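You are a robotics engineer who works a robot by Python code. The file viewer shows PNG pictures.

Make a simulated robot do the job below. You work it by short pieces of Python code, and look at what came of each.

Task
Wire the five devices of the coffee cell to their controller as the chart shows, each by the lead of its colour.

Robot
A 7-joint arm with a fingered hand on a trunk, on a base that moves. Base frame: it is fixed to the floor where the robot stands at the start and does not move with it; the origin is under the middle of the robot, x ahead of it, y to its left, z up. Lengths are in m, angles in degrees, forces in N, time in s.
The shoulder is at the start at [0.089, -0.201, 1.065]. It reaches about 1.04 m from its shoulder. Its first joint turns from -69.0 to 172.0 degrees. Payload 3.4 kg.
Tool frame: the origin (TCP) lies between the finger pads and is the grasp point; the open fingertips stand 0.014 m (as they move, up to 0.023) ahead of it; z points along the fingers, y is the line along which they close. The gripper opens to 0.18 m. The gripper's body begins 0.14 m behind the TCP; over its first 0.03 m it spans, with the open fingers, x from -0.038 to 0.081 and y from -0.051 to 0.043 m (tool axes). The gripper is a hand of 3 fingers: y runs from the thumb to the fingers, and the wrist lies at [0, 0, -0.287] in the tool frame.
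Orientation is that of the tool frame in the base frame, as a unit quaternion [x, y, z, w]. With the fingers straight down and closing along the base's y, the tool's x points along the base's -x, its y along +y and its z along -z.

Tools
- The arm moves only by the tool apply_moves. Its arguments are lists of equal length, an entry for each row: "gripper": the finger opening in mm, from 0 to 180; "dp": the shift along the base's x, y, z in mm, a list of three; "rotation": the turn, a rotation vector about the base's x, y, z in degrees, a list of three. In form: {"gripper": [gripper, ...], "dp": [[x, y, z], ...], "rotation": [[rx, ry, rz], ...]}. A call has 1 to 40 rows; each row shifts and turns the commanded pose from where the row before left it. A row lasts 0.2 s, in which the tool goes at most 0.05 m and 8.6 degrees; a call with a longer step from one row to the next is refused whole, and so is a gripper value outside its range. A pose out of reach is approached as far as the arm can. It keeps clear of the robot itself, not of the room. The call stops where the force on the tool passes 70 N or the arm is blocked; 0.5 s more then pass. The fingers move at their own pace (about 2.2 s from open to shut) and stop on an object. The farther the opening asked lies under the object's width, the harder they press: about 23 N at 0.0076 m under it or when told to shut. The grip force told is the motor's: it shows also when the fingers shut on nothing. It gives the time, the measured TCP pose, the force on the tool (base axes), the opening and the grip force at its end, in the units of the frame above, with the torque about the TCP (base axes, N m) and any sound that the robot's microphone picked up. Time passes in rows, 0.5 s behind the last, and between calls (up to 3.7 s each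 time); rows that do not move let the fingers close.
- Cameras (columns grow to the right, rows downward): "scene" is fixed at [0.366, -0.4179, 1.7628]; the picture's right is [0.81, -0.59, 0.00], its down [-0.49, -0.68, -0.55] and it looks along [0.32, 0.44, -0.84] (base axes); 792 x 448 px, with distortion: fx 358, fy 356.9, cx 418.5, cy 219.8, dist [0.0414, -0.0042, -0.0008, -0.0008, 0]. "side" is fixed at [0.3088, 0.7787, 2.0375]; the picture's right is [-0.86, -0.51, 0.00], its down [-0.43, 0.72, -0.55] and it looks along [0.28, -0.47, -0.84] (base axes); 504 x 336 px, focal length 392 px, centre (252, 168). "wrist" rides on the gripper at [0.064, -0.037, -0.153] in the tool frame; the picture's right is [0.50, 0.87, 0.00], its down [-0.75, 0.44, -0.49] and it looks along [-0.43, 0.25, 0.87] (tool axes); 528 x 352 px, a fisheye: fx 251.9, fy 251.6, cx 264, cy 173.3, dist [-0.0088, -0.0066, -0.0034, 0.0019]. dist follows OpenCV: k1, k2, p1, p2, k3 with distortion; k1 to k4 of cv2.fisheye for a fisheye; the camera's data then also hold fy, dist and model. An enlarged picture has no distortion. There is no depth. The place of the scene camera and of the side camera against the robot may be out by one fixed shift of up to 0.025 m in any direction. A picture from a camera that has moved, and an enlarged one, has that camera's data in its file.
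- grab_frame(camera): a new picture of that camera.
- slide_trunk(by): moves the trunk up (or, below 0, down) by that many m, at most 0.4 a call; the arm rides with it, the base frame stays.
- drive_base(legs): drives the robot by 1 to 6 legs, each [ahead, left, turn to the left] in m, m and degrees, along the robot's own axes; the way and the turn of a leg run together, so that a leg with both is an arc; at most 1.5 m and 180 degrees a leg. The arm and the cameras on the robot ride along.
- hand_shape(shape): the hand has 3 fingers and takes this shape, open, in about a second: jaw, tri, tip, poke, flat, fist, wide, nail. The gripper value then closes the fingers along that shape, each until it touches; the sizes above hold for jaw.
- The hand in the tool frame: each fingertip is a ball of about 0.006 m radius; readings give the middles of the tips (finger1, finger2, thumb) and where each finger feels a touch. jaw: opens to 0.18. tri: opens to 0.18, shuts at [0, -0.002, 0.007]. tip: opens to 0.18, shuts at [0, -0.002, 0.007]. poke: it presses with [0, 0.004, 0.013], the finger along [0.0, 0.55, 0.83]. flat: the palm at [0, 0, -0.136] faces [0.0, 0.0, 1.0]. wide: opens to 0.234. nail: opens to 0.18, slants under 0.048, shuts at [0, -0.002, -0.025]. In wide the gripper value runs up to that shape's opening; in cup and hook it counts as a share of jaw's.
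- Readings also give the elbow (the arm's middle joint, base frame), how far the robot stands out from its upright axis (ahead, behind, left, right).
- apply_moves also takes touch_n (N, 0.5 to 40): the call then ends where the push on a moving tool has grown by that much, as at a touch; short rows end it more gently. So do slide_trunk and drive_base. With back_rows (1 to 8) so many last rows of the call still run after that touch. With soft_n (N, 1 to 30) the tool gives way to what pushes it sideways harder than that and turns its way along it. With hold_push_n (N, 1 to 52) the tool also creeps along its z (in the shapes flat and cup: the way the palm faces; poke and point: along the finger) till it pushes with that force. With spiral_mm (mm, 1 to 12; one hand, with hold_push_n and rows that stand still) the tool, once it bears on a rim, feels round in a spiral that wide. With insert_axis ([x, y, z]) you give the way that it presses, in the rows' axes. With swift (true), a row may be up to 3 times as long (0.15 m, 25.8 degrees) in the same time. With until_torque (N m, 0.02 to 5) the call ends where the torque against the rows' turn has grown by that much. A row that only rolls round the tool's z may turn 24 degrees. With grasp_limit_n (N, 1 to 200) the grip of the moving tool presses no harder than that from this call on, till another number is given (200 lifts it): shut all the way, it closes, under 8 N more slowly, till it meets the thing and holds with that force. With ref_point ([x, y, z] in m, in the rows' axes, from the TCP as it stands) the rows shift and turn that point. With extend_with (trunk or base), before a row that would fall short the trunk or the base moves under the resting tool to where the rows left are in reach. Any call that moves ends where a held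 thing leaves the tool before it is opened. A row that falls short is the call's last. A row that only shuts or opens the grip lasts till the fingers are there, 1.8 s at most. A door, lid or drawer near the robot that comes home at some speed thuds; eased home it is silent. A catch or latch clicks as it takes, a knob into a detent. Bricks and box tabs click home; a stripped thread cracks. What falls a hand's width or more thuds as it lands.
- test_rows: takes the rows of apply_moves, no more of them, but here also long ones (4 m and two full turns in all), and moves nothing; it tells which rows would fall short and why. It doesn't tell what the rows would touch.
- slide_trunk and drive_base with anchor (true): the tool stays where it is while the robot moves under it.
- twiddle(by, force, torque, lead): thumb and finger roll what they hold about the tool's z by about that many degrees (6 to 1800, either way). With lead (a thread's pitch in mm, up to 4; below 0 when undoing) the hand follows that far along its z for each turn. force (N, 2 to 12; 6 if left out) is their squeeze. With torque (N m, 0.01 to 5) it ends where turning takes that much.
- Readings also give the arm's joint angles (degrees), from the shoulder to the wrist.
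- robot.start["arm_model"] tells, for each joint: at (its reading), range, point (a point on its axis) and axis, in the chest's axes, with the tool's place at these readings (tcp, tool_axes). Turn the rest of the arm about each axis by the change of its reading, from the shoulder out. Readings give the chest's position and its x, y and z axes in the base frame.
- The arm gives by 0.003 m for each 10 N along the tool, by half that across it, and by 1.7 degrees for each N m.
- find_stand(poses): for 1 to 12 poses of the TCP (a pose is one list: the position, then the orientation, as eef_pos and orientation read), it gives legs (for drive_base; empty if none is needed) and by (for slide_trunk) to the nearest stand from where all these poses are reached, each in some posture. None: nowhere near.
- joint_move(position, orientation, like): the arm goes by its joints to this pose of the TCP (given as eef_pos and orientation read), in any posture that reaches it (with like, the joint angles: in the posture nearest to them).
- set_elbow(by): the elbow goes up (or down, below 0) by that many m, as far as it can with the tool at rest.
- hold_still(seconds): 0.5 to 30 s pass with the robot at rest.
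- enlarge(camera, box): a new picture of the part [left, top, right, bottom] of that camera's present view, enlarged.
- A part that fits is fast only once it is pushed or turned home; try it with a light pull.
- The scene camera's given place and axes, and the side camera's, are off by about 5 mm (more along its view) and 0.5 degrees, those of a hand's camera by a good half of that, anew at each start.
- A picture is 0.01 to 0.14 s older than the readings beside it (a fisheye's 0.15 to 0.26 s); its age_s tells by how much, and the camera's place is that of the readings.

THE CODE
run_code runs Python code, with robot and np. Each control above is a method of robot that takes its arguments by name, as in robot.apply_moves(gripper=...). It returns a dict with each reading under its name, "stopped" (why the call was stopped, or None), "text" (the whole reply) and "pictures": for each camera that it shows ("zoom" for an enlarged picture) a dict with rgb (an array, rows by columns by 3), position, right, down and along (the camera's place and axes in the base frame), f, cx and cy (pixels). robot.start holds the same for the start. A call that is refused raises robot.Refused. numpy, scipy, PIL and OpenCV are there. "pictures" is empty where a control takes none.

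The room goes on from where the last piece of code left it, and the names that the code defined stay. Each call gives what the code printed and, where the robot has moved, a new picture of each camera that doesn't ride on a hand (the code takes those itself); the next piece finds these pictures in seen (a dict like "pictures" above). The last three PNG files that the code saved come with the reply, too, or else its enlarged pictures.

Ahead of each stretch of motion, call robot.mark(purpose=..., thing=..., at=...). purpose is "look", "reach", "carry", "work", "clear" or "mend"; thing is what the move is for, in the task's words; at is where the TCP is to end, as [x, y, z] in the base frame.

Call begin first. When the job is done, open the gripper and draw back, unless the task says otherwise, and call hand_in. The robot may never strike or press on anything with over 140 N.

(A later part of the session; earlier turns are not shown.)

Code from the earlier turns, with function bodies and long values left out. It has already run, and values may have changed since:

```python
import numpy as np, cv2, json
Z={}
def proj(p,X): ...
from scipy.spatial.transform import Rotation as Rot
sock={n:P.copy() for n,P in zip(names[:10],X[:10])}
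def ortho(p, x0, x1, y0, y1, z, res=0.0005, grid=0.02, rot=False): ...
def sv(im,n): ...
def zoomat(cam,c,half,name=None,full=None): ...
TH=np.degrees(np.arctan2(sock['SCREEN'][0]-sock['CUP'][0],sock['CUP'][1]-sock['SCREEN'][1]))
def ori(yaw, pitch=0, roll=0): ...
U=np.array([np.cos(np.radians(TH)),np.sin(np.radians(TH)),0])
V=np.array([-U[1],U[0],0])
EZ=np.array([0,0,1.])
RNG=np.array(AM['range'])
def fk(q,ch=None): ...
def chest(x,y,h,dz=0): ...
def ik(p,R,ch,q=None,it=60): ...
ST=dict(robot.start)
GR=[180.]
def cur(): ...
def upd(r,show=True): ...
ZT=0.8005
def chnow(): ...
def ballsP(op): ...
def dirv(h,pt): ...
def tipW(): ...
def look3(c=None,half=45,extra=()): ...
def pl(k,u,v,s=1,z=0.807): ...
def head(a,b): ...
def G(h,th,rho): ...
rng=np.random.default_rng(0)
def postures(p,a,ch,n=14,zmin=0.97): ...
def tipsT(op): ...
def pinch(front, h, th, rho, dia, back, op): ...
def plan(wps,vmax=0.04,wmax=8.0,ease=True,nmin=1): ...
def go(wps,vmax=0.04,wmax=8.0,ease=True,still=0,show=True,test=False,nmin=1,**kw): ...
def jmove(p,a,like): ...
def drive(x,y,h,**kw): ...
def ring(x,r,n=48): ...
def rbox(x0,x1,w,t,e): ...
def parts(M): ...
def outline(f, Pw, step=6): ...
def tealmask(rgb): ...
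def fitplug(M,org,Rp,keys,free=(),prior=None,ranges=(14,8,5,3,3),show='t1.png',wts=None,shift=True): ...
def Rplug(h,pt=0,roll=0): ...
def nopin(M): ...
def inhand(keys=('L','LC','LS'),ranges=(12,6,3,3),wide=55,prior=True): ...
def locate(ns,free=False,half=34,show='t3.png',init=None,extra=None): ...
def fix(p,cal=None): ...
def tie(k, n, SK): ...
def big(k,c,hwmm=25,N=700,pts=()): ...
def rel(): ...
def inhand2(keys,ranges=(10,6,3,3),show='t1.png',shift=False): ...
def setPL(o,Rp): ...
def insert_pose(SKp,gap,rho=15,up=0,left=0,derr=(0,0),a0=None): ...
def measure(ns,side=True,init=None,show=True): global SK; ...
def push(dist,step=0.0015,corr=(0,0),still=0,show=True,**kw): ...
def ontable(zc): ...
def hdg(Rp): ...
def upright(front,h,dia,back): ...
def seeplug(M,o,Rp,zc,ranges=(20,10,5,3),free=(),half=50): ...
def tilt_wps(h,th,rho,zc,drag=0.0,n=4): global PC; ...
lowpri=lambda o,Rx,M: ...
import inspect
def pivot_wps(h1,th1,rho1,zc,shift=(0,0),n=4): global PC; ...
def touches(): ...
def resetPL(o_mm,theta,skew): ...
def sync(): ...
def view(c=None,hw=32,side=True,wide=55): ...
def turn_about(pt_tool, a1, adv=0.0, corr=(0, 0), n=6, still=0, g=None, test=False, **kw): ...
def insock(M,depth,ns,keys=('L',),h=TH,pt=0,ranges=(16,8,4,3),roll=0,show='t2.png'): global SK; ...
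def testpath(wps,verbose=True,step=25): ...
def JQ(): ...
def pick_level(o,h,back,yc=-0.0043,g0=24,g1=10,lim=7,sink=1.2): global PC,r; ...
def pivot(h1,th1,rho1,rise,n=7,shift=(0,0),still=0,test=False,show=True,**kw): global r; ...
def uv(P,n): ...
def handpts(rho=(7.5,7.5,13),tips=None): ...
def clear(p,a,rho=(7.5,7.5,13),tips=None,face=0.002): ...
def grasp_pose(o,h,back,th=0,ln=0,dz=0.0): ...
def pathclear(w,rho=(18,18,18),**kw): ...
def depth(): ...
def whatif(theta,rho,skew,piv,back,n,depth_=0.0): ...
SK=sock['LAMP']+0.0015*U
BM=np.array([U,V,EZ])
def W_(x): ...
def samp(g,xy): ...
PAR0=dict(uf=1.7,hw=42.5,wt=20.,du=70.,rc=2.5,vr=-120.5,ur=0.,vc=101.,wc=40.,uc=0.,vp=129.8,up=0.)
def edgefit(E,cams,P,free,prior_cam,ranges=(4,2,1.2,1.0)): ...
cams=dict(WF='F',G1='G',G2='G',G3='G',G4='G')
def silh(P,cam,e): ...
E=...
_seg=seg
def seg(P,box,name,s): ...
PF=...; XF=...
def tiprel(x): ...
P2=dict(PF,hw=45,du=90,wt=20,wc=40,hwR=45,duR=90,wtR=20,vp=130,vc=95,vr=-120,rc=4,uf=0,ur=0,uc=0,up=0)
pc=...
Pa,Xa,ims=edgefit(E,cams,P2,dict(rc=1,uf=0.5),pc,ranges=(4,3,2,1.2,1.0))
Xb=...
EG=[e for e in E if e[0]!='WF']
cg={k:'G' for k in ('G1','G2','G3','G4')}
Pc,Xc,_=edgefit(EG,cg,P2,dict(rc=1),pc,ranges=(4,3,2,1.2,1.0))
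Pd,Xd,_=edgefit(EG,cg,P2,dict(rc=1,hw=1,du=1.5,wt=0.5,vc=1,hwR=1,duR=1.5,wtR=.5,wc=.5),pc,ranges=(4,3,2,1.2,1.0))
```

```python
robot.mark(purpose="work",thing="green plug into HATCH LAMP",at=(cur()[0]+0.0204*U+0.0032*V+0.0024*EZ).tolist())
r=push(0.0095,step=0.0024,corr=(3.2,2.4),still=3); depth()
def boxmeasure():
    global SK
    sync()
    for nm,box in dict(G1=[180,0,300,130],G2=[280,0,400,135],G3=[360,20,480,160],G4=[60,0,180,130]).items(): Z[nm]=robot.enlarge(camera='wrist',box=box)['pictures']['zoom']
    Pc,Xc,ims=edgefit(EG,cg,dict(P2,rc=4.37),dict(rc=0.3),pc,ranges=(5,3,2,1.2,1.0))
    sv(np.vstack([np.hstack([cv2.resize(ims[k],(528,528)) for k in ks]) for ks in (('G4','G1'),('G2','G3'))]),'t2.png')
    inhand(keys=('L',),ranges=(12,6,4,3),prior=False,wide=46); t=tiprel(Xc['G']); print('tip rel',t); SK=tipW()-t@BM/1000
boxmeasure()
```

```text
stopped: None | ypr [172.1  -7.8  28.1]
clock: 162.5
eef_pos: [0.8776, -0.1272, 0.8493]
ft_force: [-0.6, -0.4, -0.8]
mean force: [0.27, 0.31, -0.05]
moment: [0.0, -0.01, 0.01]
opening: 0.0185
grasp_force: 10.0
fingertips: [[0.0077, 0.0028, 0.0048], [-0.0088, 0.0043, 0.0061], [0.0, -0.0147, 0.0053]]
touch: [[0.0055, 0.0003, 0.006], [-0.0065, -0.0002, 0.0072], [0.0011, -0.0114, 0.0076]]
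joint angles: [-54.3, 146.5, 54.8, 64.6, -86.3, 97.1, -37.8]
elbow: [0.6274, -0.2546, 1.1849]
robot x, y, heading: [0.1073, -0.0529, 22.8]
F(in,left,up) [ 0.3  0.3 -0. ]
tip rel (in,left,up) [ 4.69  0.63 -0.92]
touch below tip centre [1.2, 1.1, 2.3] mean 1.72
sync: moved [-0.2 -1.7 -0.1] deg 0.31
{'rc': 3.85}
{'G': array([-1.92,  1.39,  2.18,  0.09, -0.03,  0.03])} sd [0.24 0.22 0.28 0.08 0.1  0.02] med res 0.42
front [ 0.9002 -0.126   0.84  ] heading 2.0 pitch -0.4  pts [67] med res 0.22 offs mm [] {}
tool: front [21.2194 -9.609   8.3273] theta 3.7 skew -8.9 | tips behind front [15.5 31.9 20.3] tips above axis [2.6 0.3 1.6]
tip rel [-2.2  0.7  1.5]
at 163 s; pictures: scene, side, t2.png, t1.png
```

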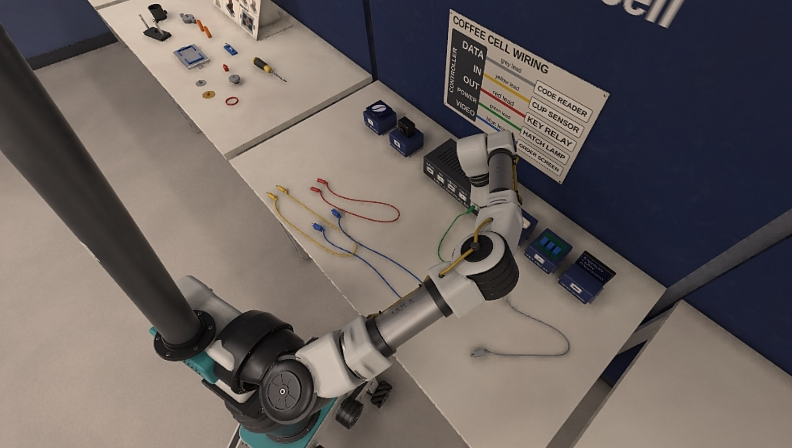

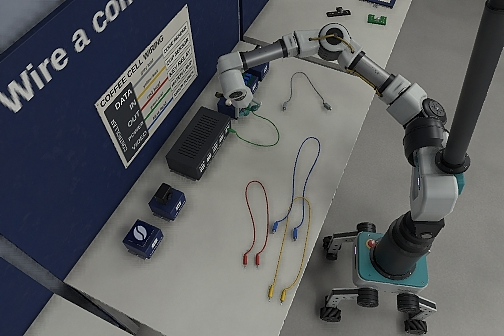

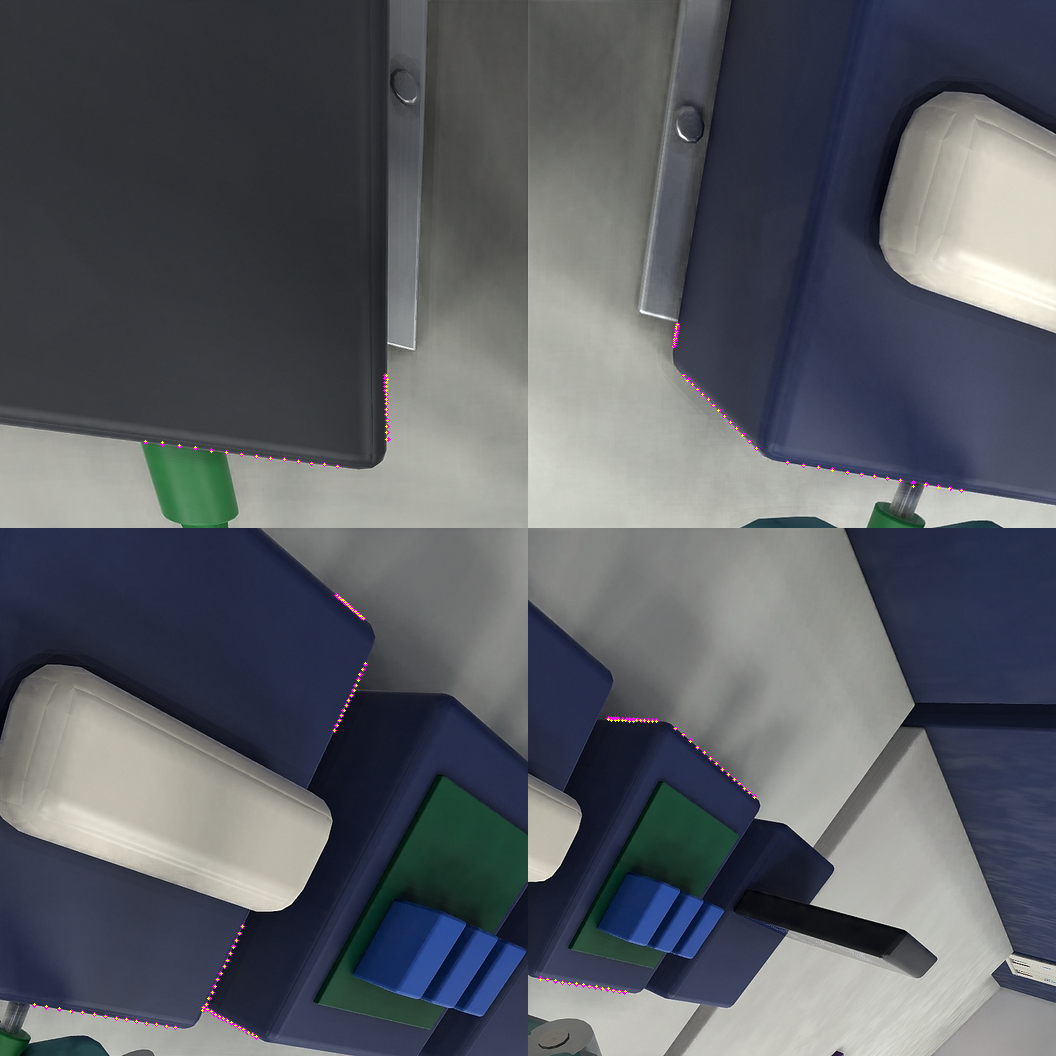

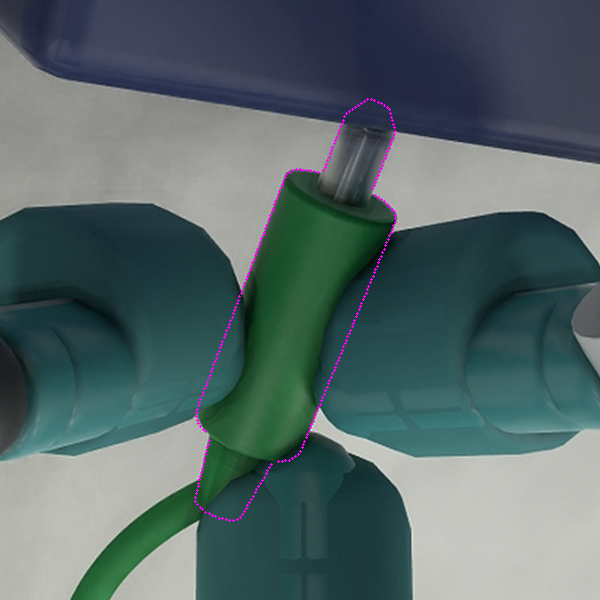

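```python
r=push(0.008,step=0.0013,corr=(-0.4,-0.9),still=1,touch_n=3.0); depth()
boxmeasure()
```

```text
stopped: stopped in row 7: the force on the tool changed by as much as was asked; the commanded pose now lies on the row's line, as far along as the tool got | ypr [172.1  -7.9  28. ]
clock: 164.3
eef_pos: [0.882, -0.1288, 0.8489]
ft_force: [-1.6, -0.6, 0.3]
moment: [0.02, 0.0, 0.01]
opening: 0.0185
grasp_force: 13.9
fingertips: [[0.0059, 0.0017, 0.0047], [-0.0083, 0.0032, 0.0049], [0.0, -0.0147, 0.0053]]
touch: [[0.0053, -0.0005, 0.0067], [-0.0059, 0.0, 0.0067], [0.0, -0.012, 0.0068]]
joint angles: [-55.6, 146.4, 56.5, 63.3, -87.7, 97.7, -38.5]
elbow: [0.6323, -0.2562, 1.173]
robot x, y, heading: [0.1072, -0.0529, 22.8]
F(in,left,up) [-1.7 -0.4  0.3]
tip rel (in,left,up) [2.36 0.24 1.17]
touch below tip centre [2.0, 1.8, 1.5] mean 1.7
sync: moved [0.2 0.1 0.1] deg 0.17
{'rc': 4.35}
{'G': array([-2.39,  0.32,  0.24,  0.11, -0.21,  0.02])} sd [0.28 0.2  0.22 0.08 0.12 0.02] med res 0.4
front [ 0.905  -0.1254  0.8401] heading 3.0 pitch 1.6  pts [41] med res 0.13 offs mm [] {}
tool: front [21.2691 -9.814   7.8186] theta 1.4 skew -8.7 | tips behind front [17.  31.3 20.3] tips above axis [2.8 2.2 2. ]
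tip rel [ 2.6 -0.2 -0.1]
at 164 s; pictures: scene, side, t2.png, t1.png
```

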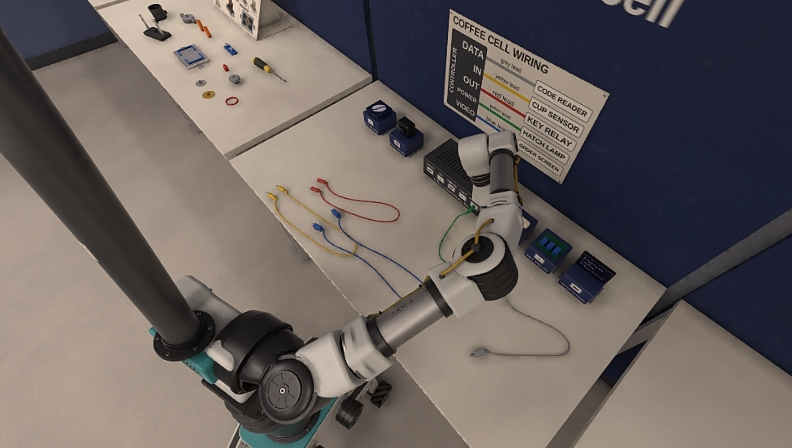

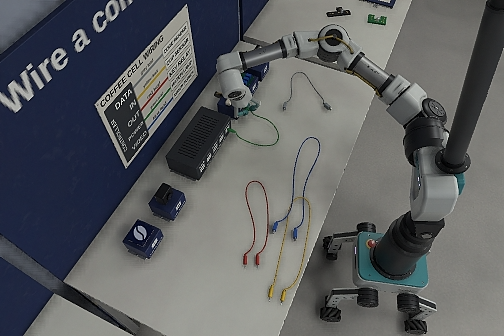

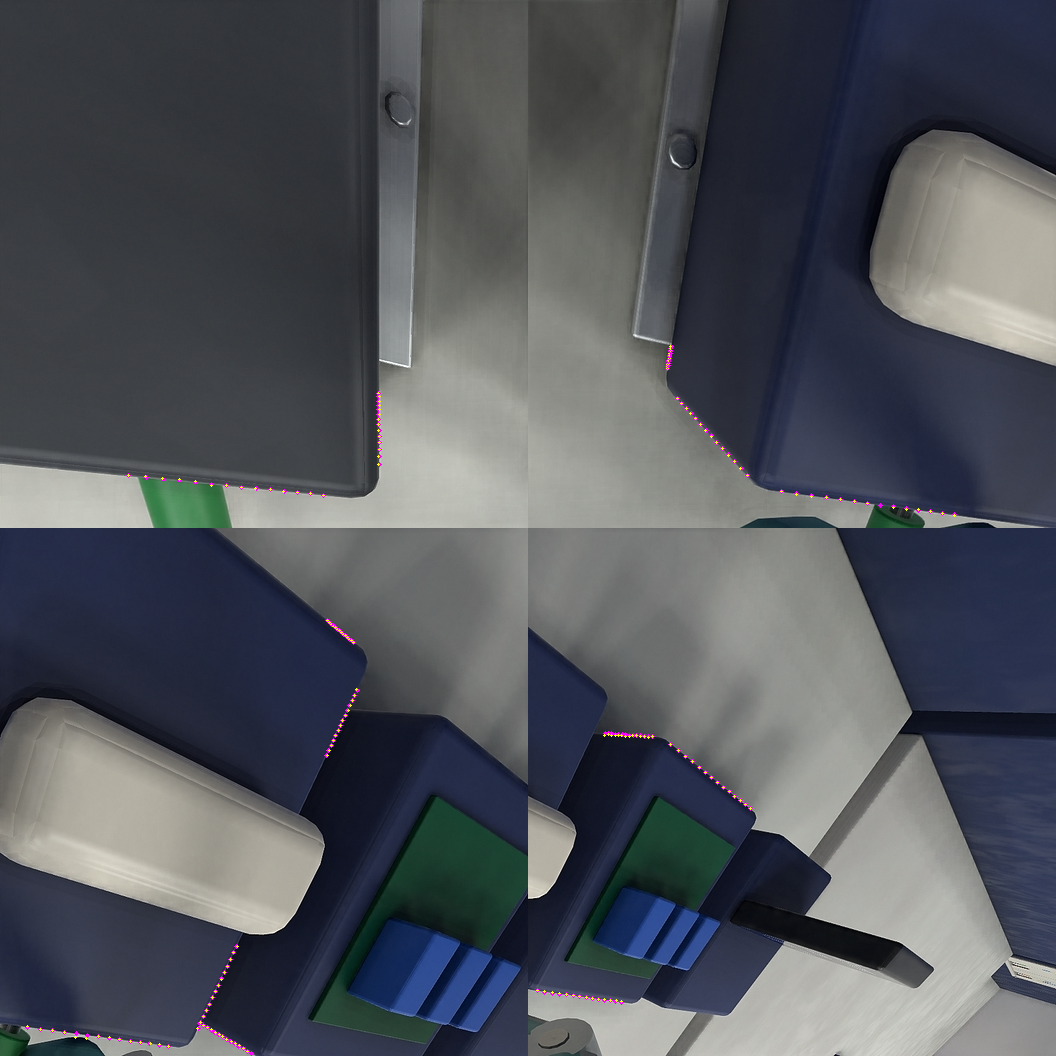

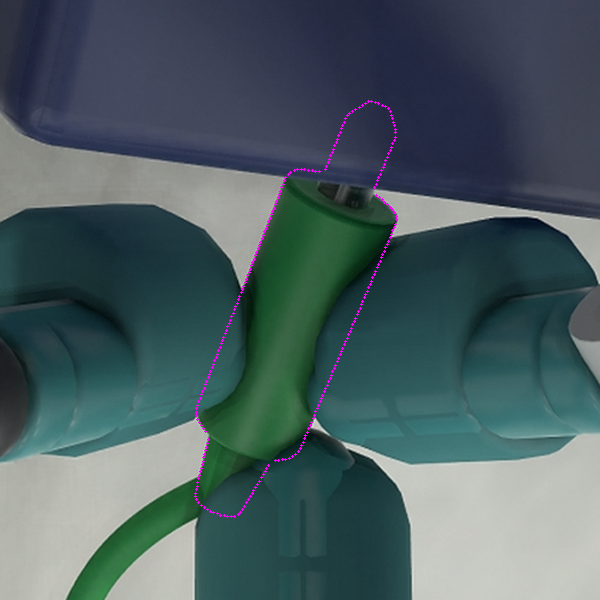

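```python
r=push(0.014,step=0.0014,corr=(-1.4,0.7),still=1,touch_n=15,grasp_limit_n=19); depth()
view(hw=35,side=False)
```

```text
stopped: None | ypr [172.2  -7.4  28.1]
clock: 166.8
eef_pos: [0.8903, -0.1279, 0.8494]
ft_force: [-15.1, -2.4, 1.6]
moment: [-0.02, 0.16, 0.06]
opening: 0.0183
grasp_force: 19.4
fingertips: [[0.0038, 0.0024, 0.0036], [-0.0082, 0.002, 0.0045], [0.0, -0.0147, 0.0053]]
touch: [[0.004, -0.001, 0.006], [-0.0067, 0.0004, 0.0057], [-0.0003, -0.0123, 0.0067]]
joint angles: [-60.5, 146.3, 64.2, 59.2, -93.1, 101.0, -41.2]
elbow: [0.6378, -0.2545, 1.1567]
robot x, y, heading: [0.1072, -0.0529, 22.8]
heard: snap
F(in,left,up) [-15.3  -0.7   1.6]
tip rel (in,left,up) [10.71 -0.42  0.08]
touch below tip centre [2.4, 1.2, 1.4] mean 1.6
at 167 s; pictures: scene, side, t1.png
```

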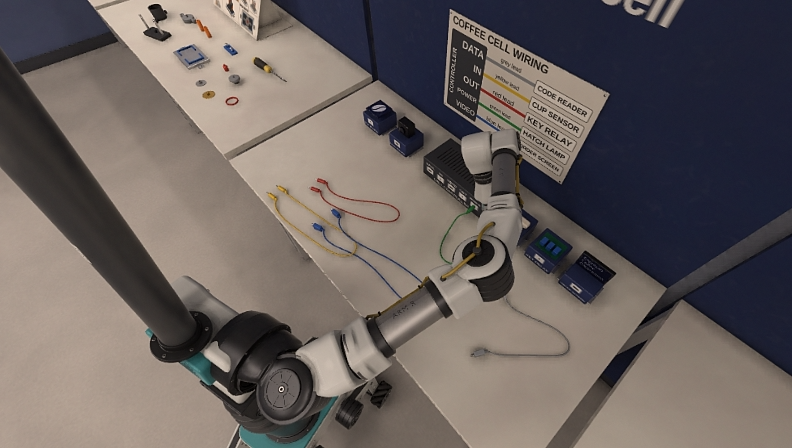

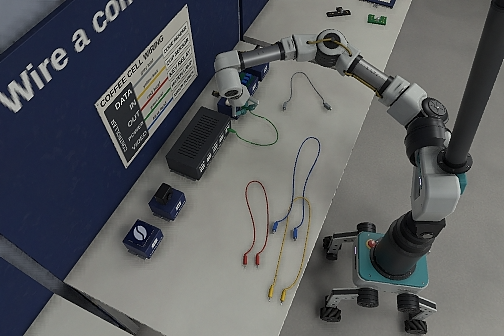

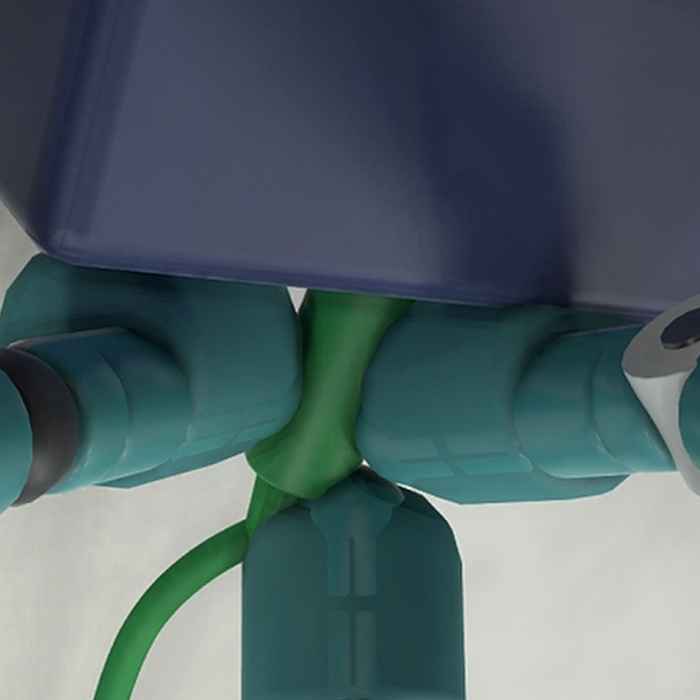

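```python
r=push(-0.0115,step=0.003,still=2,show=False)
def release(gopen=26,lift=0.03):
    global r
    p,R=cur(); zt=R.apply([0,0,1]); g=GR[0]
    dp=[[0,0,0],-U*3,-U*4,-U*4,-U*3-zt*3,-U*3-zt*8,-U*3-zt*(lift*1000-11)]
    r=robot.apply_moves(gripper=[g,g,g+(gopen-g)*0.25,g+(gopen-g)*0.55,g+(gopen-g)*0.8,gopen,gopen],dp=[list(map(float,x)) for x in dp],rotation=[[0,0,0]]*7,grasp_limit_n=1.5); upd(r); GR[0]=gopen
F=np.array(r['mean force'])
if 1.5<F@U<9:
    p,R=cur(); robot.mark(purpose="clear",thing="green plug in HATCH LAMP",at=(p-0.02*U-0.03*R.apply([0,0,1])).tolist())
    release()
    view(hw=50,wide=80)
```

```text
F(in,left,up) [ 3.9 -1.3  1.9]
tip rel (in,left,up) [ 6.84 -0.35  1.13]
stopped: None | ypr [172.4  -7.6  28.1]
clock: 170.0
eef_pos: [0.8632, -0.1163, 0.8755]
ft_force: [0.3, 0.0, 0.1]
moment: [0.0, 0.04, 0.03]
opening: 0.0256
grasp_force: 0.0
fingertips: [[0.0159, 0.0085, 0.0071], [-0.0161, 0.0096, 0.0071], [0.0, -0.0188, 0.007]]
joint angles: [-55.0, 145.7, 61.2, 66.2, -89.3, 102.4, -36.6]
elbow: [0.6303, -0.2624, 1.1852]
robot x, y, heading: [0.1072, -0.0529, 22.8]
at 170 s; pictures: scene, side, t1.png
```

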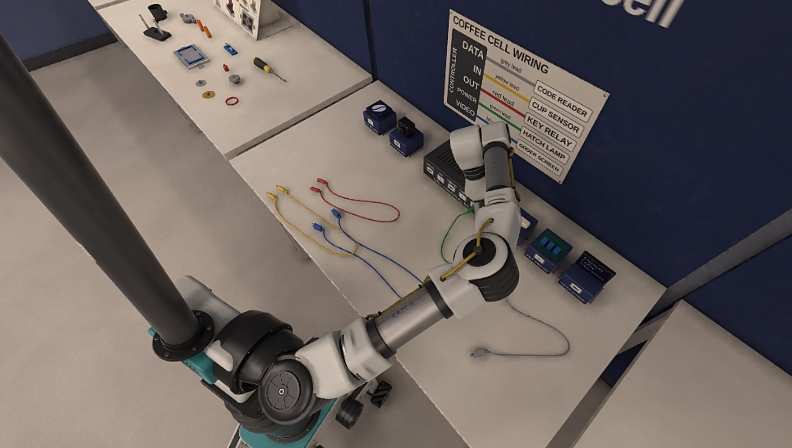

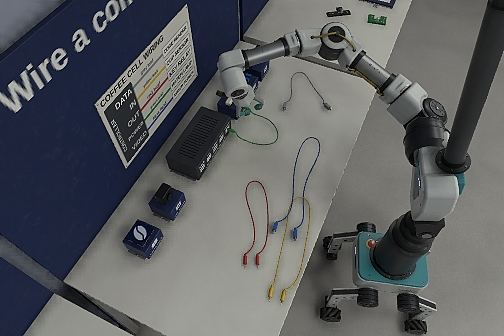

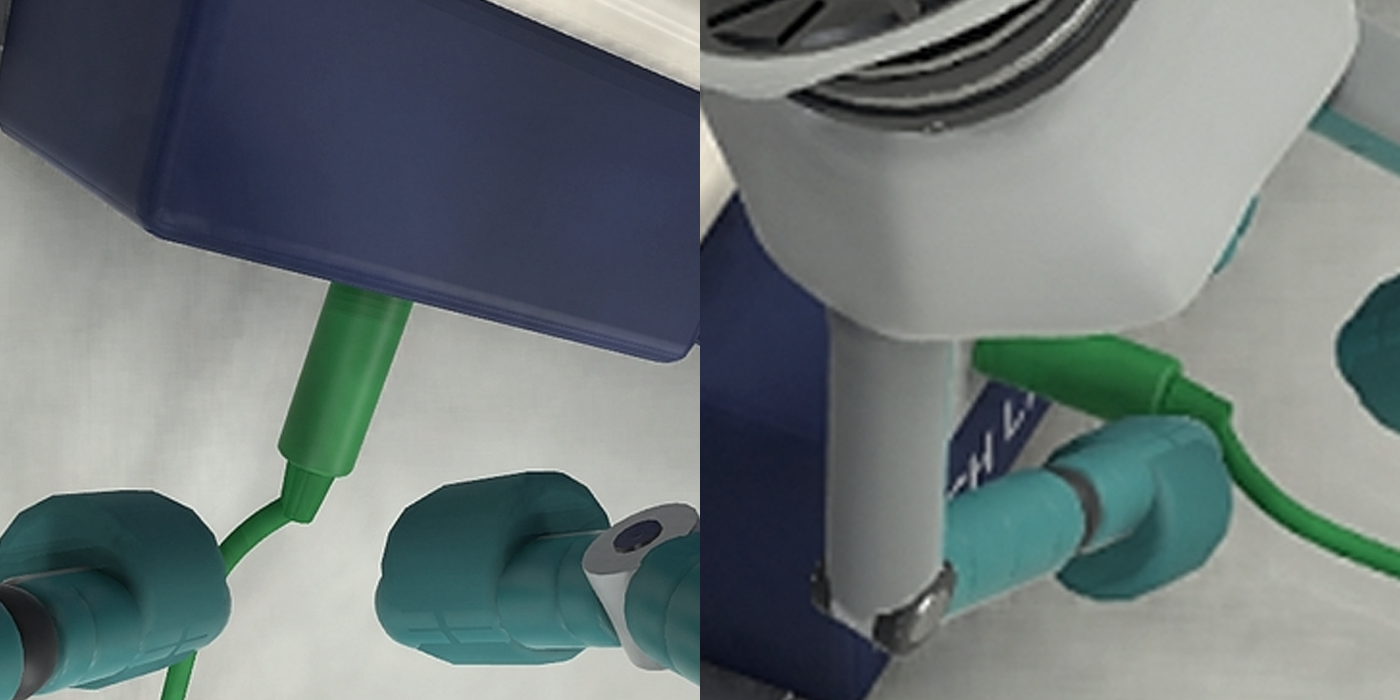

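```python
ims=[]
for n in ('CODE','DATA','VIDEO','SCREEN'):
    q=zoomat('scene',sock[n],10); ims.append(cv2.resize(q['rgb'],(500,int(500*q['rgb'].shape[0]/q['rgb'].shape[1]))))
sv(np.vstack([np.hstack(ims[:2]),np.hstack(ims[2:])]),'t1.png')
ims=[]
for c in ((0.77,-0.24),(0.62,-0.335),(0.54,0.26),(0.47,0.25)):
    row=[]
    for cam in ('scene','side'):
        q=zoomat(cam,np.r_[c,0.81],14); im=q['rgb']; h,w=im.shape[:2]; row.append(cv2.resize(im,(int(330*w/h),330),interpolation=cv2.INTER_CUBIC))
    ims.append(np.hstack(row))
sv(np.vstack(ims),'t2.png')
Z['L']=zoomat('wrist',np.array([0.77,-0.235,0.81]),30); sv(Z['L']['rgb'],'t3.png')
```

```text
at 170 s; pictures: t1.png, t2.png, t3.png
```

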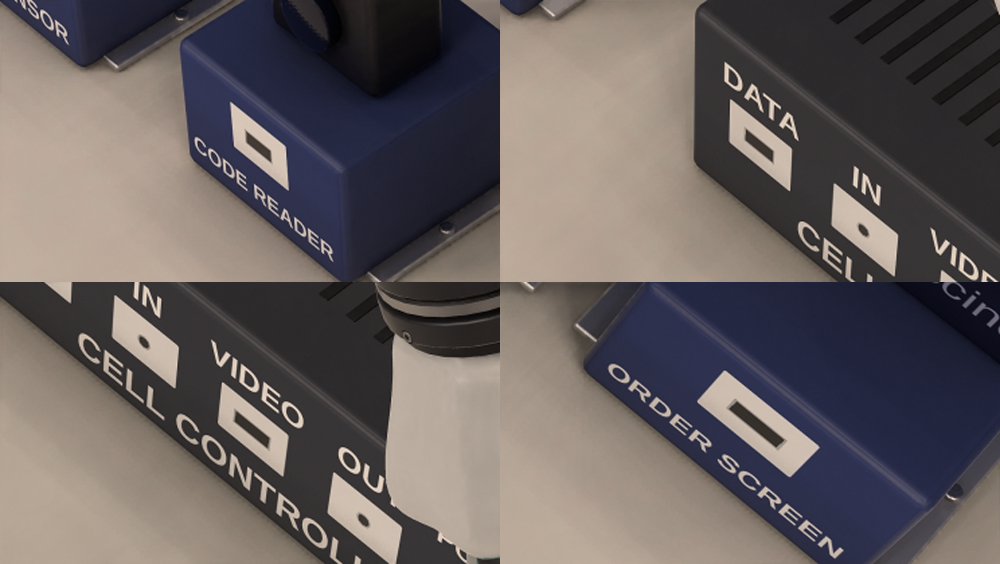

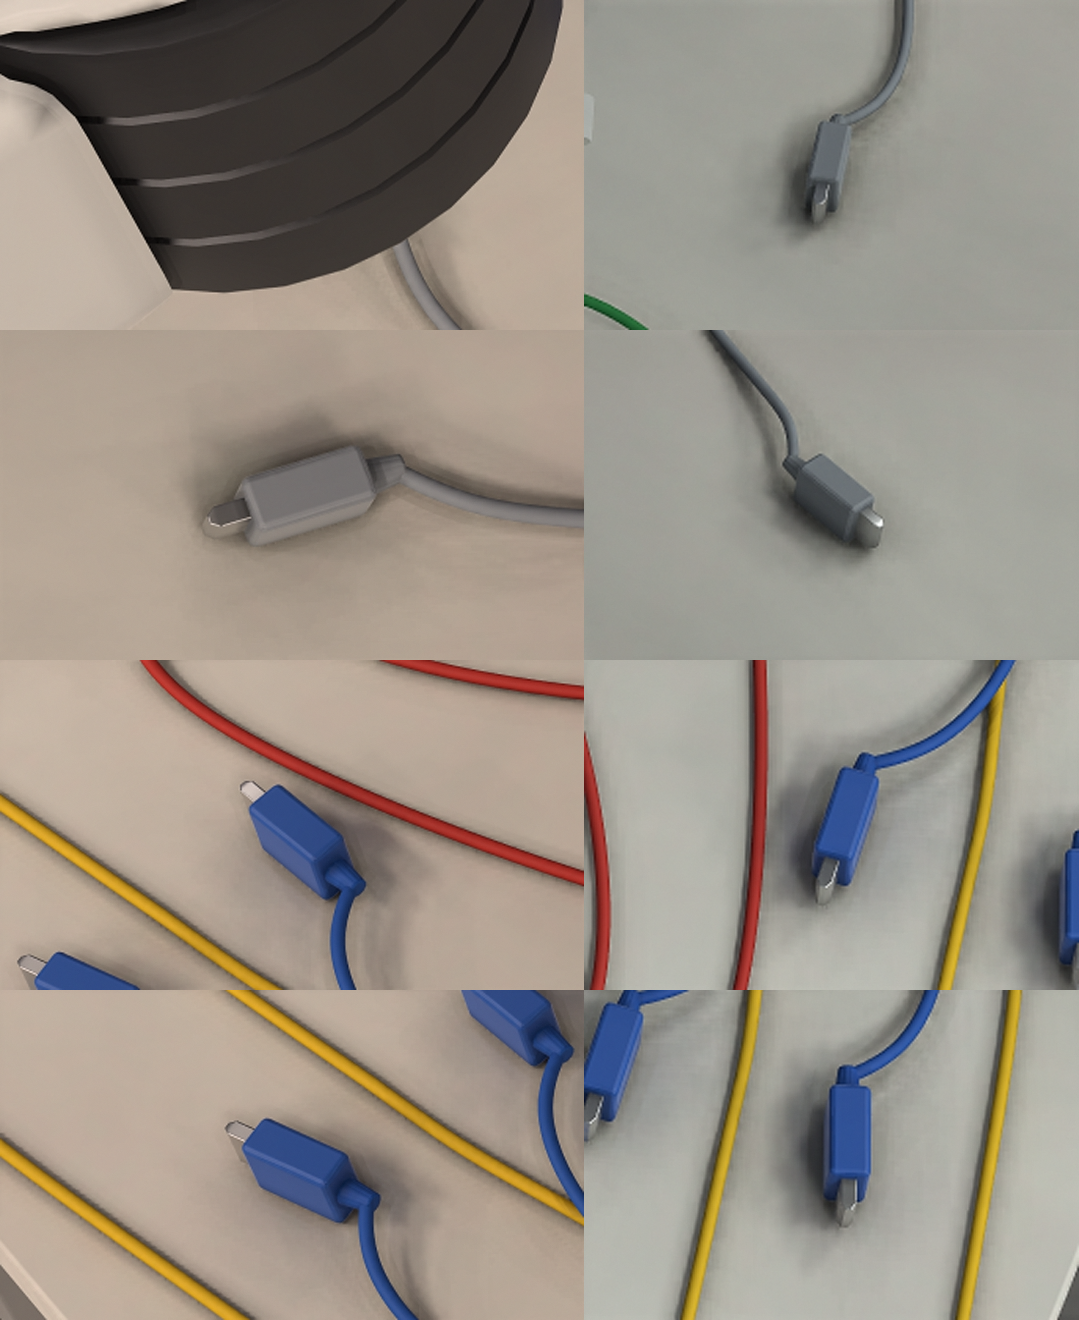

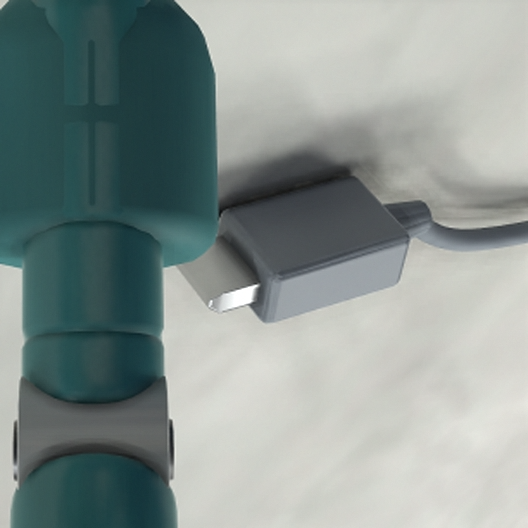

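```python
sync(); p,R=cur()
def drawhand(k,sc=1,H=None):
    H=handpts(tips=ST['fingertips']) if H is None else H; f=fix(Z[k]); im=cv2.resize(Z[k]['rgb'],None,fx=sc,fy=sc,interpolation=cv2.INTER_CUBIC); P=p+R.apply(H[:,:3]); u=proj(f,P); d=np.linalg.norm(P-f['position'],axis=1)
    n=len(H)//3
    for i in range(len(H)):
        c=tuple(np.round((u[i]+.5)*sc-.5).astype(int).tolist()); cv2.circle(im,c,1,(255,255,0),-1)
        if i%n in (0,11,n-2): cv2.circle(im,c,int(H[i,3]*f['f']/d[i]*sc),(255,0,255),1)
    return im
Z['WG']=robot.grab_frame(camera='wrist')['pictures']['wrist']; sv(drawhand('WG',2.4),'t1.png')
Z['LS']=zoomat('side',p+R.apply([0,0,-0.08]),40); sv(drawhand('LS',2),'t2.png')
Z['LC']=zoomat('scene',p+R.apply([0,0,-0.15]),70); sv(drawhand('LC',1.5),'t3.png')
```

```text
sync: moved [-0.6 -1.1  0.5] deg 0.16
at 170 s; pictures: t1.png, t2.png, t3.png
```

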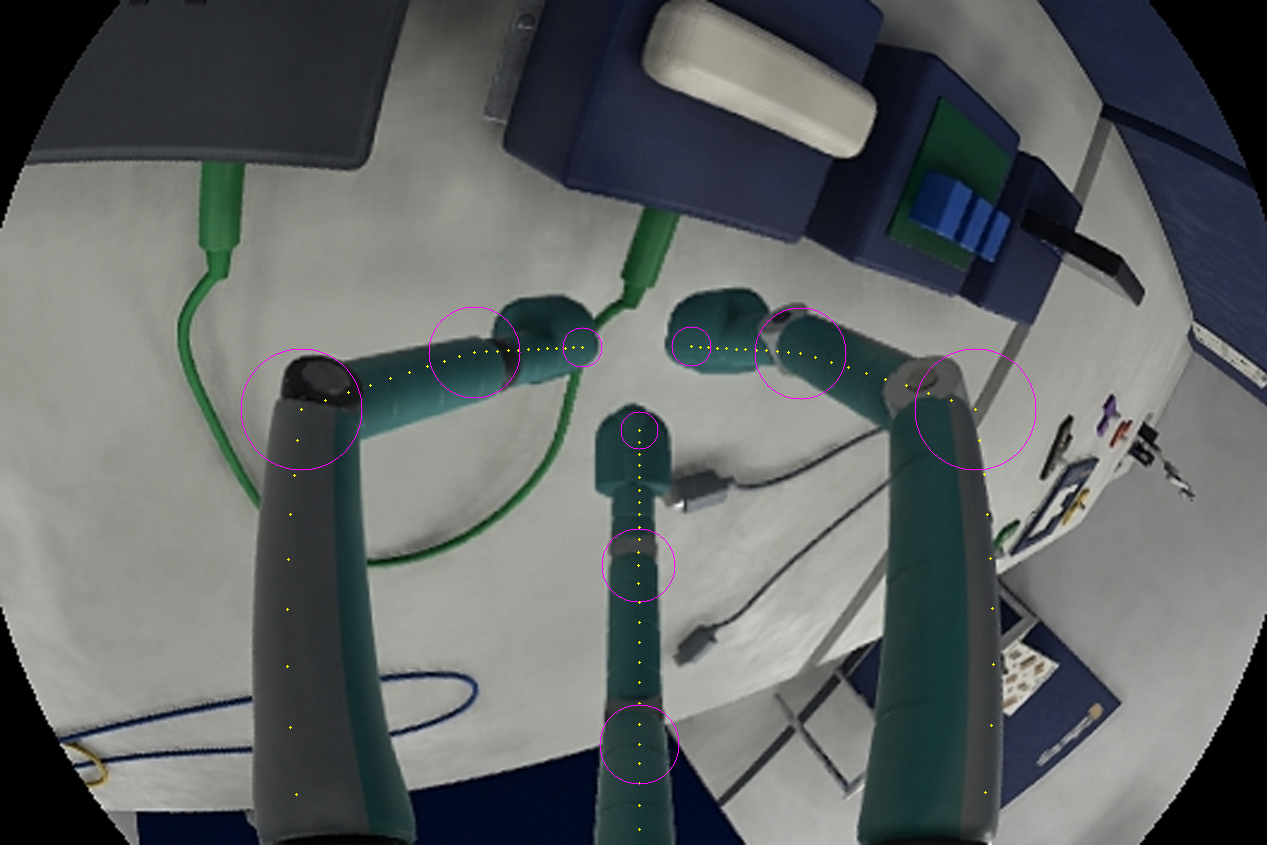

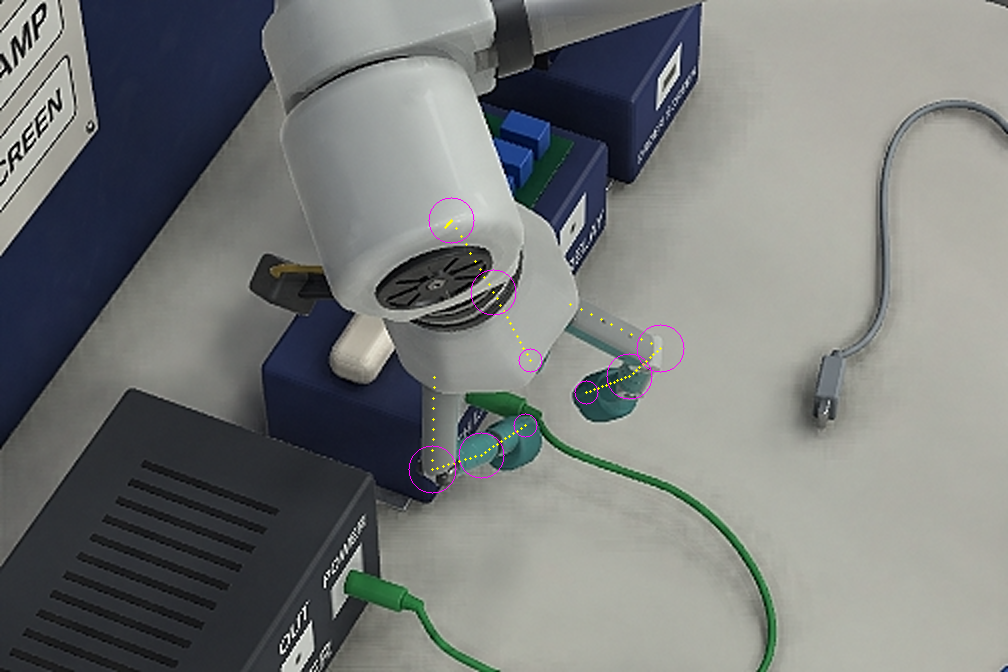

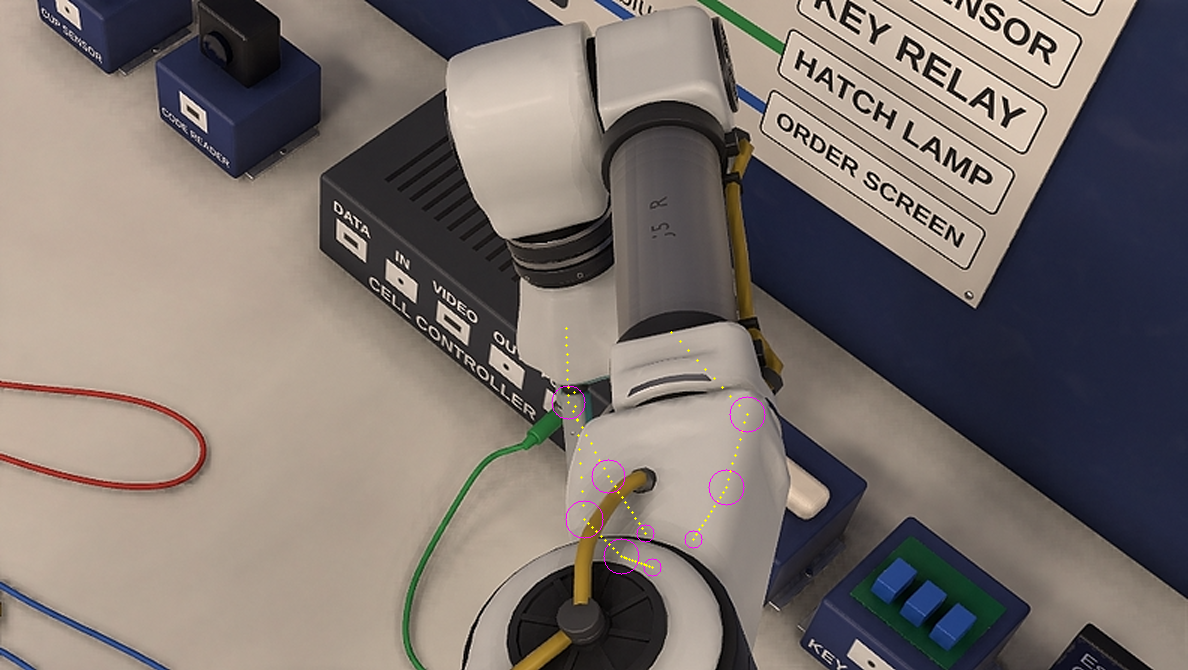

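```python
def armpts(q,ch):
    p,Rt,J,pts=fk(q,ch); ax=J[3:].T
    A=p+Rt@np.array([0,0,-0.287]); B=pts[4]+ax[4]*((A-pts[4])@ax[4])
    return dict(palm=p+Rt@np.array([0,0,-0.155]),A0=p+Rt@np.array([0,0,-0.21]),A=A,B=B,el=pts[3],sh=pts[1])
print({k:v.round(3) for k,v in armpts(JQ(),chnow()).items()})
```

```text
{'palm': array([ 0.848, -0.039,  1.015]), 'A0': array([ 0.844, -0.012,  1.063]), 'A': array([0.838, 0.025, 1.131]), 'B': array([ 0.886, -0.013,  1.156]), 'el': array([ 0.631, -0.261,  1.183]), 'sh': array([ 0.265, -0.205,  1.072])}
at 170 s; pictures: none, as the robot has not moved
```

```python
def flatpose(n,th=42,rho=85,back=0.0145,gap=0.0):
    a=G(360+TH,th,rho); d=np.array([np.cos(np.radians(th)),0,np.sin(np.radians(th))]); o=np.array([0,-0.004,0.006])+back*d
    return sock[n]+(0.0015-gap)*U-ori(*a).apply(o),a
tC,aC=flatpose('CODE'); tD,aD=flatpose('DATA'); tV,aV=flatpose('VIDEO'); tS,aS=flatpose('SCREEN'); print(tC,clear(tC,aC),clear(tV,aV))
def allpost(p,a,ch,n=16):
    out=[]
    for i in range(n):
        s=np.array([rng.uniform(-50,90),rng.uniform(30,140),rng.uniform(-90,90),rng.uniform(50,125),rng.uniform(-150,150),rng.uniform(-90,90),rng.uniform(-160,160)])
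        q,err,mg,el=ik(np.array(p),ori(*a),ch,s,45)
        if err<0.002 and not any(np.abs(q-o[0]).max()<30 for o in out):
            A=armpts(q,ch); out.append((q.round(0),round(mg),'el',el.round(2),'B',round(A['B'][2]-ZT,3),'A',round(A['A'][2]-ZT,3)))
    return sorted(out,key=lambda o:-o[1])
for st in ((0.107,-0.053,22.8),(0.12,0.15,20),(0.12,0.25,10),(0.15,0.3,0),(0.15,0.2,45)):
    print(st)
    for n,(t,a) in dict(CODE=(tC,aC),DATA=(tD,aD)).items():
        for o in allpost(t,a,chest(*st))[:3]: print('  ',n,*o)
```

```text
[0.8386 0.3654 0.8369] {'CODE': (np.float64(3.0), 0), 'table': np.float64(-3.6)} {'CTRL': (np.float64(2.8), 0), 'table': np.float64(-3.6)}
(0.107, -0.053, 22.8)
   CODE [  56.   20.  -63.   85.  -31.  -22. -106.] 43 el [ 0.55 -0.2   0.8 ] B -0.01 A 0.055
   CODE [  41.    3.  -19.   83. -140.   25.  -29.] 24 el [ 0.46 -0.13  0.74] B 0.026 A 0.055
   CODE [ 35. -19. -13.  94.  18. -38. 149.] 4 el [ 0.36 -0.02  0.74] B 0.086 A 0.055
   DATA [ 62.  48. -73.  96. -57. -17. -63.] 48 el [ 0.57 -0.37  0.89] B -0.002 A 0.055
   DATA [  33.   23.  -16.   95. -117.   25.  -37.] 46 el [ 0.46 -0.28  0.74] B 0.019 A 0.055
   DATA [  42.   37.  -48.  103.  -14.  -16. -124.] 41 el [ 0.51 -0.34  0.79] B -0.002 A 0.055
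(0.12, 0.15, 20)
   CODE [  32.   30.  -21.  101. -119.   22.  -28.] 43 el [ 0.46 -0.14  0.75] B 0.027 A 0.055
   CODE [ 76.  52. -93. 101. -62. -25. -50.] 43 el [ 0.58 -0.2   0.94] B 0.007 A 0.055
   CODE [  41.   42.  -52.  107.  -25.  -15. -111.] 37 el [ 0.5  -0.18  0.81] B -0.008 A 0.055
   DATA [ 17.  40.  -6. 101. -76.  25. -66.] 43 el [ 0.4  -0.23  0.77] B -0.004 A 0.055
   DATA [  69.   73.  -78.  102. -120.  -15.   11.] 42 el [ 0.5  -0.31  0.99] B 0.071 A 0.055
   DATA [ 19.  53. -22. 104. -45.  10. -88.] 40 el [ 0.42 -0.27  0.83] B -0.011 A 0.055
(0.12, 0.25, 10)
   CODE [ 47.  45. -56. 100. -57.   0. -73.] 44 el [ 0.46 -0.15  0.84] B -0.007 A 0.055
   CODE [  27.   10.   -4.   98. -107.   45.  -58.] 33 el [0.37 0.02 0.7 ] B 0.001 A 0.055
   CODE [ 25.   3.  -8. 118.  50. -52. 144.] 26 el [0.35 0.06 0.7 ] B 0.091 A 0.055
   DATA [ 24.  22.   8.  93. -86.  54. -70.] 45 el [ 0.36 -0.07  0.72] B -0.006 A 0.055
   DATA [  29.   55.  -34.  100.  -27.   17. -103.] 44 el [ 0.38 -0.22  0.85] B -0.01 A 0.055
   DATA [ 40.  65. -38. 115. 119.  -8. 123.] 29 el [ 0.4  -0.25  0.92] B 0.108 A 0.055
(0.15, 0.3, 0)
   CODE [ 42.  35. -44.  98. -79.  16. -59.] 46 el [ 0.41 -0.11  0.79] B -0.0 A 0.055
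   CODE [  88.   46. -101.   98. -100.  -17.   -7.] 46 el [ 0.51 -0.16  0.98] B 0.05 A 0.055
   CODE [  50.   41.  -64.  109.   -3.   -5. -130.] 35 el [ 0.43 -0.14  0.83] B 0.002 A 0.055
   DATA [ 29.  35. -15.  92. -68.  42. -77.] 52 el [ 0.35 -0.12  0.77] B -0.009 A 0.055
   DATA [ 38.  51. -41.  96. -34.  25. -97.] 48 el [ 0.36 -0.19  0.84] B -0.011 A 0.055
   DATA [  47.   58.  -58.  102.   -3.   17. -123.] 42 el [ 0.38 -0.22  0.89] B -0.003 A 0.055
(0.15, 0.2, 45)
   CODE [ -18.   43.   22.  118. -101.    9.  -34.] 26 el [ 0.47 -0.16  0.82] B 0.021 A 0.055
   CODE [ 44.  94. -76. 118. -76. -43. -30.] 26 el [ 0.63 -0.15  1.07] B 0.026 A 0.055
   CODE [-21. 108. -23. 118. -71. -59. -22.] 26 el [ 0.68 -0.09  1.14] B 0.033 A 0.055
   DATA [ 27. 112. -77. 110. -96. -60.   3.] 34 el [ 0.6  -0.16  1.18] B 0.062 A 0.055
   DATA [-18.  21.  48. 111. -70.  43. -74.] 33 el [ 0.36 -0.11  0.75] B -0.008 A 0.055
   DATA [  8.   6.  66. 110. -93.  75. -68.] 29 el [0.39 0.05 0.69] B -0.005 A 0.055
at 170 s; pictures: none, as the robot has not moved
```

```python
def ikn(p,R,ch,q,it=8,lim=True):
    q=np.array(q,float); Rm=R.as_matrix()
    for k in range(it):
        pp,Rt,J,pts=fk(q,ch); e=np.r_[p-pp,0.3*Rot.from_matrix(Rm@Rt.T).as_rotvec()]; J=J.copy(); J[3:]*=0.3
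        if np.linalg.norm(e)<1e-4: break
        dq=J.T@np.linalg.solve(J@J.T+1e-5*np.eye(6),e); dq*=min(1,0.3/max(np.abs(dq).max(),1e-9)); q=q+np.degrees(dq)
    return q,np.linalg.norm(e)
def marg(q): return np.minimum(q-RNG[:,0],RNG[:,1]-q).min()
def selfmotion(p,a,ch,q,step=9,n=70):
    R=ori(*a); q,err=ikn(p,R,ch,q,40); out=[]
    if err>0.002: return out
    for sg in (1,-1):
        qq=q.copy(); prev=None
        for i in range(n):
            J=fk(qq,ch)[2]; nv=np.linalg.svd(J)[2][-1]
            nv*=(sg if prev is None else np.sign(nv@prev)); prev=nv
            qq,err=ikn(p,R,ch,qq+nv*step,4)
            qw=(qq+180)%360-180
            if marg(qw)>0: A=armpts(qw,ch); out.append((qw,marg(qw),A['el'][2],A['B'][2]-ZT))
    return out
def best(p,a,ch,seeds=([20,100,-50,100,-100,-50,0],[20,100,-50,100,80,50,160],[-30,130,40,100,-110,-40,-20])):
    o=[x for s in seeds for x in selfmotion(p,a,ch,np.array(s,float),n=35)]
    if not o: return None
    return max(o,key=lambda x:min(x[1]/20,(x[2]-0.9)/0.1,(x[3]-0.035)/0.025,1.5)+0.002*x[1])
import time; t0=time.time()
for st in ((0.107,-0.053,22.8,0),(0.107,-0.053,22.8,0.2),(0.12,0.15,20,0),(0.12,0.15,20,0.2),(0.12,0.25,10,0.2),(0.15,0.3,30,0.2),(0.15,0.2,45,0.2)):
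    for n,(t,a) in dict(CODE=(tC,aC),DATA=(tD,aD)).items():
        b=best(t,a,chest(*st)); print(st,n,None if b is None else (b[0].round(0),round(b[1]),round(b[2],2),round(b[3],3)))
print(time.time()-t0)
```

```text
(0.107, -0.053, 22.8, 0) CODE (array([ 109.,   18., -122.,   95.,  159.,   48.,  125.]), 5, np.float64(1.08), np.float64(0.107))
(0.107, -0.053, 22.8, 0) DATA (array([ 111.,   43., -125.,  112.,  145.,   44.,  127.]), 19, np.float64(1.09), np.float64(0.105))
(0.107, -0.053, 22.8, 0.2) CODE (array([ 69.,  17., -92.,  73., 125.,  34., 119.]), 39, np.float64(1.05), np.float64(0.111))
(0.107, -0.053, 22.8, 0.2) DATA (array([ 60.,  40., -84.,  90., 112.,  29., 125.]), 47, np.float64(1.05), np.float64(0.107))
(0.12, 0.15, 20, 0) CODE (array([ 110.,   45., -124.,  118.,  144.,   45.,  124.]), 20, np.float64(1.08), np.float64(0.108))
(0.12, 0.15, 20, 0) DATA (array([  85.,   73.,  -99.,  102., -109.,  -21.,    4.]), 42, np.float64(1.02), np.float64(0.064))
(0.12, 0.15, 20, 0.2) CODE (array([ 60.,  42., -87.,  96., 112.,  31., 124.]), 48, np.float64(1.06), np.float64(0.108))
(0.12, 0.15, 20, 0.2) DATA (array([  51.,   57.,  -74.,   78., -133.,  -32.,   13.]), 31, np.float64(1.08), np.float64(0.074))
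(0.12, 0.25, 10, 0.2) CODE (array([  58.,   40.,  -80.,   75., -133.,  -24.,    9.]), 31, np.float64(1.05), np.float64(0.069))
(0.12, 0.25, 10, 0.2) DATA (array([  75.,   52., -109.,   69., -126.,  -45.,   19.]), 38, np.float64(1.13), np.float64(0.08))
(0.15, 0.3, 30, 0.2) CODE (array([ 29.,  69., -67., 110.,  90.,  38., 142.]), 30, np.float64(1.11), np.float64(0.092))
(0.15, 0.3, 30, 0.2) DATA (array([  53.,   79., -100.,   77., -117.,  -60.,   12.]), 47, np.float64(1.18), np.float64(0.073))
(0.15, 0.2, 45, 0.2) CODE (array([  63.,   73., -110.,  113.,  109.,   62.,  137.]), 31, np.float64(1.16), np.float64(0.097))
(0.15, 0.2, 45, 0.2) DATA (array([ -34.,   65.,    3.,   87., -133.,  -44.,   12.]), 31, np.float64(1.13), np.float64(0.073))
3.290693521499634
at 170 s; pictures: none, as the robot has not moved
```

```python
def maps(x0=0.36,x1=0.96,y0=-0.6,y1=0.6,res=0.001):
    out=[]
    for cam in ('scene','side'):
        q=robot.grab_frame(camera=cam)['pictures'][cam]; out.append(ortho(q,x0,x1,y0,y1,ZT+0.003,res,0.1))
    sv(np.vstack(out),'t1.png')
maps()
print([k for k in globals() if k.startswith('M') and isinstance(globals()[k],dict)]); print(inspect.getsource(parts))
```

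```text
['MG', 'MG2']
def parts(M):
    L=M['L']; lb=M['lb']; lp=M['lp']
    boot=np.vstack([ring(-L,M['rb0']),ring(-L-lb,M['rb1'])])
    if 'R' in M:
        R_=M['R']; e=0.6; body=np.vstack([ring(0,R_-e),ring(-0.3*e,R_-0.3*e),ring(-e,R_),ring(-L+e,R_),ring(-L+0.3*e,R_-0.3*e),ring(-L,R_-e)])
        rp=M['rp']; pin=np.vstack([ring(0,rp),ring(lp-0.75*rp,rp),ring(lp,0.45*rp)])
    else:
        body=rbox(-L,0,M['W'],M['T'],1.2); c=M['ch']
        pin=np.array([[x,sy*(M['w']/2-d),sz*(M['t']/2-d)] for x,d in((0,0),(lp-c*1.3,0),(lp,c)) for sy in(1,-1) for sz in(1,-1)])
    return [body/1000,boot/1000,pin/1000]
at 170 s; pictures: t1.png
```

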